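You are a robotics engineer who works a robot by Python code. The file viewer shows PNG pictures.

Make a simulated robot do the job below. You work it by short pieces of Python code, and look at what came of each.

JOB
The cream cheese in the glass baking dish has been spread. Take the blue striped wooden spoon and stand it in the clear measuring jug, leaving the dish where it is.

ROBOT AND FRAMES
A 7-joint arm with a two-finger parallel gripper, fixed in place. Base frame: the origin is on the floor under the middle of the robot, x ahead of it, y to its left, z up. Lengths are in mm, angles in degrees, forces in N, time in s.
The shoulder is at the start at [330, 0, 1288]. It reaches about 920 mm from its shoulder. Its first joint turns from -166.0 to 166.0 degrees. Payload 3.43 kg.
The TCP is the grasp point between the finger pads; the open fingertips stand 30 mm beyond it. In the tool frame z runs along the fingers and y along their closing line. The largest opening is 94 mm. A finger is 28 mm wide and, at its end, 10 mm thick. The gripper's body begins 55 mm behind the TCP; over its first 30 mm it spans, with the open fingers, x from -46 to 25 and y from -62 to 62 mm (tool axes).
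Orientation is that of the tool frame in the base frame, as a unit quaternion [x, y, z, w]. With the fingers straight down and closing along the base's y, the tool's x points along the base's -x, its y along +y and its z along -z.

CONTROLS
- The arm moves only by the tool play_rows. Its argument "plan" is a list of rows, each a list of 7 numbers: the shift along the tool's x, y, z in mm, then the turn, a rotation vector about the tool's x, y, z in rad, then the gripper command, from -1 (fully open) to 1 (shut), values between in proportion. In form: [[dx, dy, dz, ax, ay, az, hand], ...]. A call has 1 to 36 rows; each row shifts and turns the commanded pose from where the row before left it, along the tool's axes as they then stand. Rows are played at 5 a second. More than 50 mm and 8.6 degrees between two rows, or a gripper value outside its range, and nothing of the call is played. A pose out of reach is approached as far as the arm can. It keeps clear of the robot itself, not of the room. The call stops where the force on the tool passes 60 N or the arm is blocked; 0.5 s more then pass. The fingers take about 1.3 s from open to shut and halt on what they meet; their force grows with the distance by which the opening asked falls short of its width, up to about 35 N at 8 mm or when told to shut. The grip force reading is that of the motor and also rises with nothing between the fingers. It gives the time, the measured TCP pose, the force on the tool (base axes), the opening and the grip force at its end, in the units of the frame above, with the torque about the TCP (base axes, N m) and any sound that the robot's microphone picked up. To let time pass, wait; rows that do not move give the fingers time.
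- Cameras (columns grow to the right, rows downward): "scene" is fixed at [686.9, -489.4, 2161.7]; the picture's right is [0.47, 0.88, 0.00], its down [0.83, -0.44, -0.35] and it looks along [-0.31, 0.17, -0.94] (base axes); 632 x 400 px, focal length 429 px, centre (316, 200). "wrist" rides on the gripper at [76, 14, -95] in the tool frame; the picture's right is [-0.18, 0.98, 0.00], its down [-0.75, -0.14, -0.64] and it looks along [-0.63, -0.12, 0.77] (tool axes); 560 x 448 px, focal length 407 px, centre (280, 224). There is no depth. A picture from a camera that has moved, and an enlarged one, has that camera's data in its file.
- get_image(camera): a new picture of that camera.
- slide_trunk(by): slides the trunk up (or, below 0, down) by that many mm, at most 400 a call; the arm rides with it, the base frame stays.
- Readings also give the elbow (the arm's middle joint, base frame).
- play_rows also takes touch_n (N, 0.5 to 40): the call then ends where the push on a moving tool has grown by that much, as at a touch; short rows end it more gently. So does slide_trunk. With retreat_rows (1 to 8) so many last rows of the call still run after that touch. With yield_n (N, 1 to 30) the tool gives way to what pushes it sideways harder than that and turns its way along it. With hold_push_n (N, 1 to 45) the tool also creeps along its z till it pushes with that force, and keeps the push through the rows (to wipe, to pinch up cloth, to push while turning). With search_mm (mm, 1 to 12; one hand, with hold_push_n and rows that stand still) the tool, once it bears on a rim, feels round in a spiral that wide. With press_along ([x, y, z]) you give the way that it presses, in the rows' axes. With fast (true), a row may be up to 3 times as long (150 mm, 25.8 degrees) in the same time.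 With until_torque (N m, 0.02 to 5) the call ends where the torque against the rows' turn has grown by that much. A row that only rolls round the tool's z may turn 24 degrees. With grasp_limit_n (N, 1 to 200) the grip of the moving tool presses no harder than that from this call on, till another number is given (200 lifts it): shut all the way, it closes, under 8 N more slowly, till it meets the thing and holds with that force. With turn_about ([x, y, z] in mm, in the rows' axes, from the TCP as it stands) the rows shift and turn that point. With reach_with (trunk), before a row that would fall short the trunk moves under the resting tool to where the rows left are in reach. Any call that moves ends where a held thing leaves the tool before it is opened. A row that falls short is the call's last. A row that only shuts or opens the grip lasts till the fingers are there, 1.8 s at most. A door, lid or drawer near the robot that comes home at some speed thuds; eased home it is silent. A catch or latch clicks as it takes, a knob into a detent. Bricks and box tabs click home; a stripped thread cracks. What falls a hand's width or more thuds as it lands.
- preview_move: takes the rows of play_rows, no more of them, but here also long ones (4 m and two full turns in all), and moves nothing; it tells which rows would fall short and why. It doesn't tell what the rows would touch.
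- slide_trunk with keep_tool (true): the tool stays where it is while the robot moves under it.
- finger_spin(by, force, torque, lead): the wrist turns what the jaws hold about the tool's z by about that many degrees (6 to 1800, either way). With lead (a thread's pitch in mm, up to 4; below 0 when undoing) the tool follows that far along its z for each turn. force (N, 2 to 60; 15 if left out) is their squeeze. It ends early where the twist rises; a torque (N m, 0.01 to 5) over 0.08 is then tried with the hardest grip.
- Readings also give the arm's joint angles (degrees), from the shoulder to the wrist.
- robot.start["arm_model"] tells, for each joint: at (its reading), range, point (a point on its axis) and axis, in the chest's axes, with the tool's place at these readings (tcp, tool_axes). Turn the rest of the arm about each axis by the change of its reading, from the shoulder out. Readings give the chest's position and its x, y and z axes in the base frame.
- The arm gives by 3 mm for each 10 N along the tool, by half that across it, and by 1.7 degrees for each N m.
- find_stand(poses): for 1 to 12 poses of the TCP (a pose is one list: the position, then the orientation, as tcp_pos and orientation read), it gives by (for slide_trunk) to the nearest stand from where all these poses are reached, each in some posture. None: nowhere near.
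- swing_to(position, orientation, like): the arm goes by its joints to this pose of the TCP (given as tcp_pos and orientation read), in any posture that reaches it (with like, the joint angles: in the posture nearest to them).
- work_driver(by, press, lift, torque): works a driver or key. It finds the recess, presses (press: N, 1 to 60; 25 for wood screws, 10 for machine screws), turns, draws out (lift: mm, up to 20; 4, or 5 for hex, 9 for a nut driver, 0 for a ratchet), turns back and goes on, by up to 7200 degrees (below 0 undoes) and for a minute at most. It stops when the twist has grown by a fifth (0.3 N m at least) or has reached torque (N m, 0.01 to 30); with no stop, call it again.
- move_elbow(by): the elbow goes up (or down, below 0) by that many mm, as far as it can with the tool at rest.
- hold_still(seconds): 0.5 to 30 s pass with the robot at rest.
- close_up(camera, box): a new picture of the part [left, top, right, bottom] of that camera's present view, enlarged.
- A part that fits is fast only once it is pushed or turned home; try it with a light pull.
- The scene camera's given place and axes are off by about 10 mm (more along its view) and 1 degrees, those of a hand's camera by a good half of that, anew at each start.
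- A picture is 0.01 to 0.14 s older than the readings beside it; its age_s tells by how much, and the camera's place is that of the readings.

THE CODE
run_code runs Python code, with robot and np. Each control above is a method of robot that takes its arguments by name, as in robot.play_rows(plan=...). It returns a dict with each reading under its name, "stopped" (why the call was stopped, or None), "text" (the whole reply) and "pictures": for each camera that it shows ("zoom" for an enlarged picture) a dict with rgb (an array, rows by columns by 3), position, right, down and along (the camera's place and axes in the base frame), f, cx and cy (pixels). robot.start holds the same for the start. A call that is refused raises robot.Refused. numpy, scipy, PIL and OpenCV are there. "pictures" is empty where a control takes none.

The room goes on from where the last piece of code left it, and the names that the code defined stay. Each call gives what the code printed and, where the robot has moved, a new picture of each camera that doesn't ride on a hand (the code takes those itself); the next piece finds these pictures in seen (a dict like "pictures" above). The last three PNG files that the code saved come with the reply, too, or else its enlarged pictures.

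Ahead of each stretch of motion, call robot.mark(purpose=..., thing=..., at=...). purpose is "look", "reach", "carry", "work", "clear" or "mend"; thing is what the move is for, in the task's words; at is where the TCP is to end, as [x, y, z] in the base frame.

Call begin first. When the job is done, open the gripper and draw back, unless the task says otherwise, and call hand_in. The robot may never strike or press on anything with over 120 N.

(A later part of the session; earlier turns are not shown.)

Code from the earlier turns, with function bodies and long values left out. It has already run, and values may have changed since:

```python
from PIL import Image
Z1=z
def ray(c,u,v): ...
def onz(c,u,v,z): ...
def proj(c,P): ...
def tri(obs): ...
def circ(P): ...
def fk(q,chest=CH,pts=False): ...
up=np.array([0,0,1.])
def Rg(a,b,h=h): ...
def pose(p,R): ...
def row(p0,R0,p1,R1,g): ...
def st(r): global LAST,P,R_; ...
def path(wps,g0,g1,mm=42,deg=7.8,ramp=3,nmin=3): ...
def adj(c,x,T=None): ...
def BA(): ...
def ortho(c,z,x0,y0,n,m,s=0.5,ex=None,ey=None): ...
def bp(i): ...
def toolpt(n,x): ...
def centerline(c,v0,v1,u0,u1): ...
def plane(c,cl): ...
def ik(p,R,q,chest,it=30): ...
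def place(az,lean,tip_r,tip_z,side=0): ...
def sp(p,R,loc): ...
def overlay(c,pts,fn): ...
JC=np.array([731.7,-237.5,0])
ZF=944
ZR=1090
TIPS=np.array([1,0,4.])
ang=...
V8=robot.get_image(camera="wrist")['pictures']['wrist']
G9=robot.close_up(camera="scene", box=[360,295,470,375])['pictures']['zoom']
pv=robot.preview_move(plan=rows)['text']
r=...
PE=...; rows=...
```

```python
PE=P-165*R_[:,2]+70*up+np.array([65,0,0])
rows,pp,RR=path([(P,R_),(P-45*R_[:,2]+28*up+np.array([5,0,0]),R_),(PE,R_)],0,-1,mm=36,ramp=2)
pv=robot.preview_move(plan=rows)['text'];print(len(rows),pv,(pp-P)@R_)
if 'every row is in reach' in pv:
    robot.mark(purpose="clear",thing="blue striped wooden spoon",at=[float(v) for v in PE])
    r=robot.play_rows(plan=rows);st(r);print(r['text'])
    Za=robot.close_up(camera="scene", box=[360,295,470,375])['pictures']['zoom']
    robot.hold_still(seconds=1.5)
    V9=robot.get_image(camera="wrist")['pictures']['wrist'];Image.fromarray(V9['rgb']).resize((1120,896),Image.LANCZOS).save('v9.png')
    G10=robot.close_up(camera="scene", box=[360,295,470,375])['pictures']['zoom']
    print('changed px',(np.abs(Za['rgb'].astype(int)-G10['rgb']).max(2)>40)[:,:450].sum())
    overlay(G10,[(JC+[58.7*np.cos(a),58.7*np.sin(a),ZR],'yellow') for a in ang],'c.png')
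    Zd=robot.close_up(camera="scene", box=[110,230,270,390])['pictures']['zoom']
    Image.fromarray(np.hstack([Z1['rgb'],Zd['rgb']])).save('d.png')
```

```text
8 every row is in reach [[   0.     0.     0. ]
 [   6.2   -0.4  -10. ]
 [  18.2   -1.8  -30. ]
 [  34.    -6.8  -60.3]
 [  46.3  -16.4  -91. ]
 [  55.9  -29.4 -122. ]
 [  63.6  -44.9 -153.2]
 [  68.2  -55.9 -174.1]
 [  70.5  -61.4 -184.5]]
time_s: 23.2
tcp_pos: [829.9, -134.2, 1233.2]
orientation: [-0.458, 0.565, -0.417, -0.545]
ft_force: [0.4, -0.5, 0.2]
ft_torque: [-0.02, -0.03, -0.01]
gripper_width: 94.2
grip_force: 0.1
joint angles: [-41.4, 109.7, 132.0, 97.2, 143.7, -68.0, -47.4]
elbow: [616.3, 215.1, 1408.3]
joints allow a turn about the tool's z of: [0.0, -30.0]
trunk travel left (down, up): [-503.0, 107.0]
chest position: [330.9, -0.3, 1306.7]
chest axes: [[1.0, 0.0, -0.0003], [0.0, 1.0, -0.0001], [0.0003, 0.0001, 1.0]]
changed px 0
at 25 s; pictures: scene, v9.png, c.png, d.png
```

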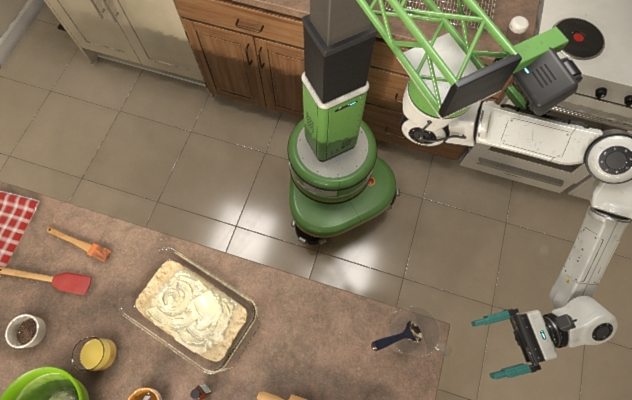

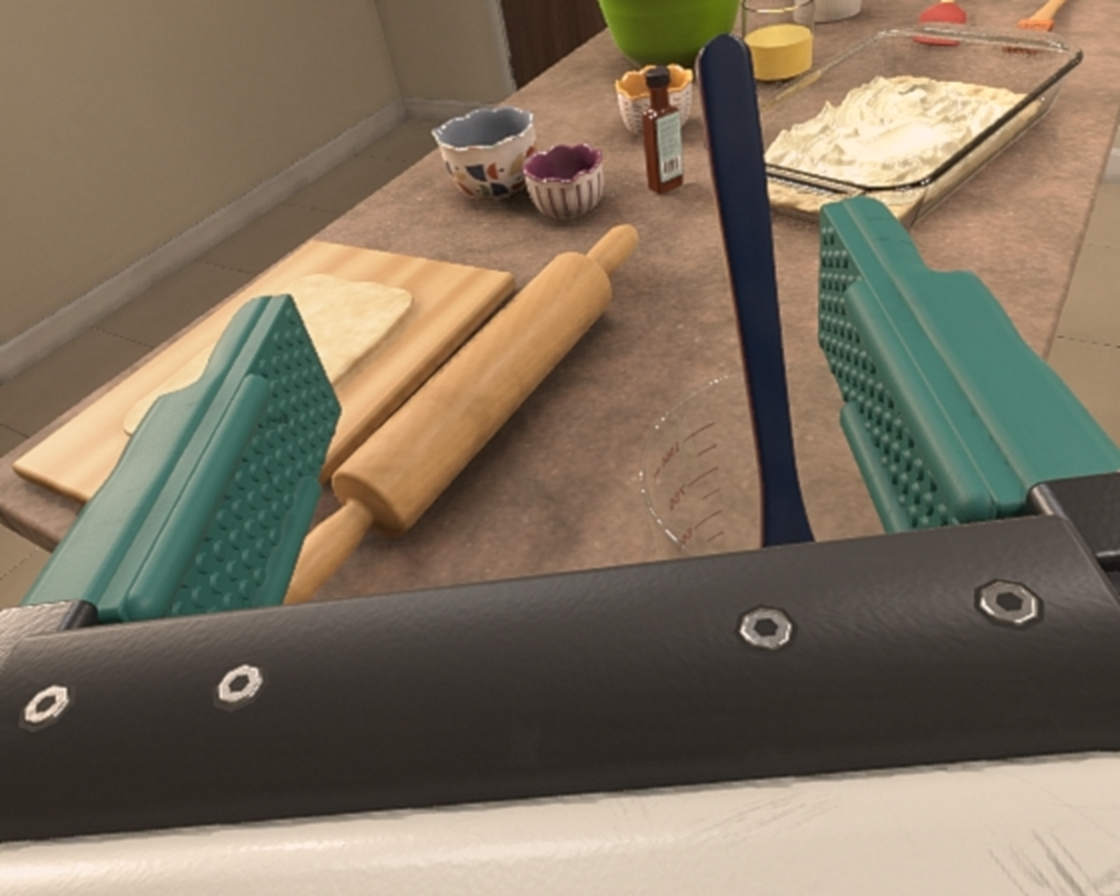

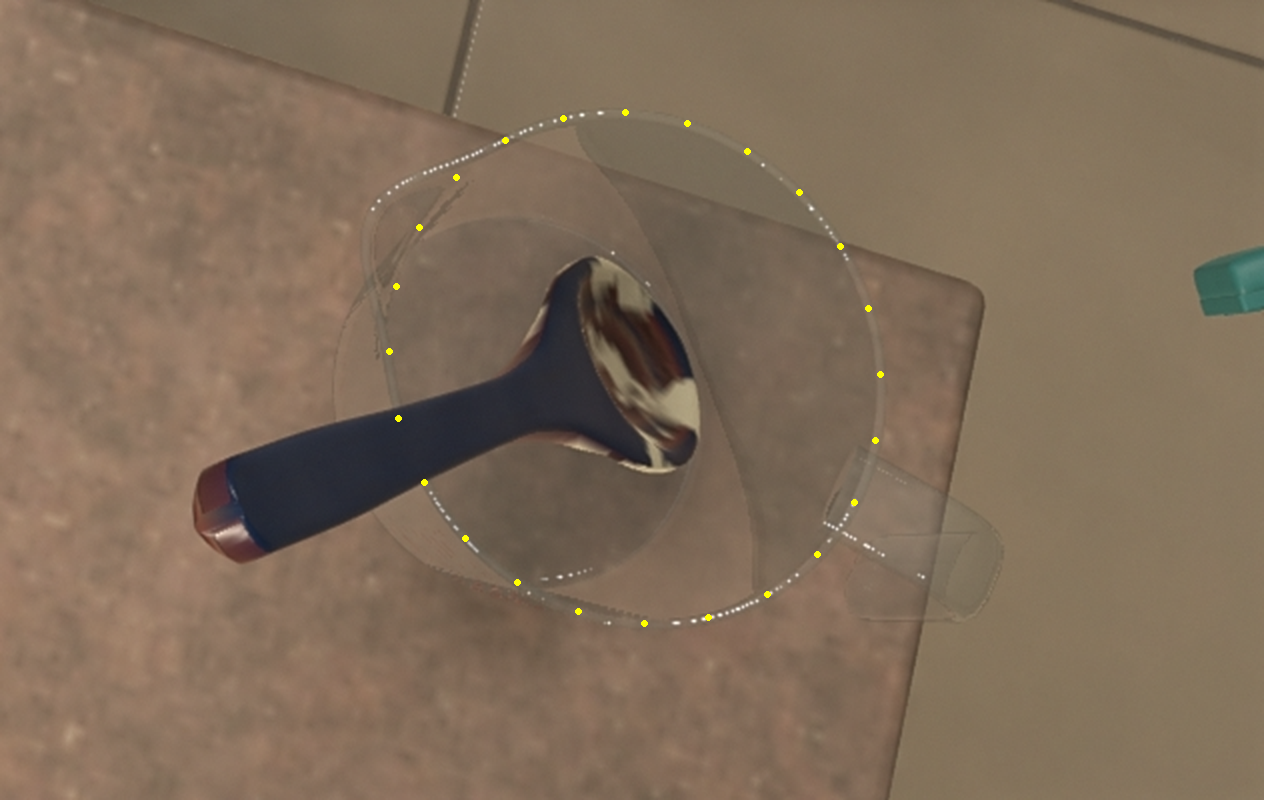

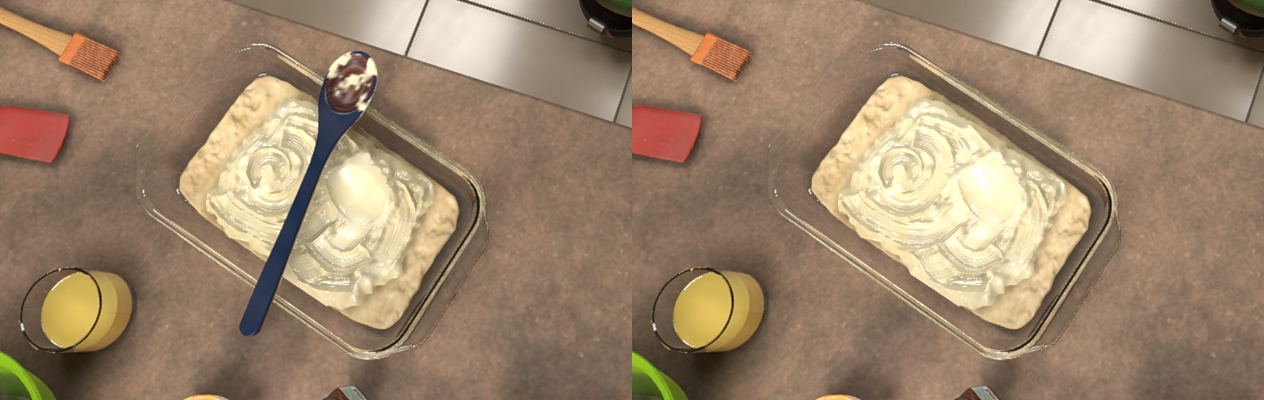

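Request:
hand_in()

```text
Handed in.
```

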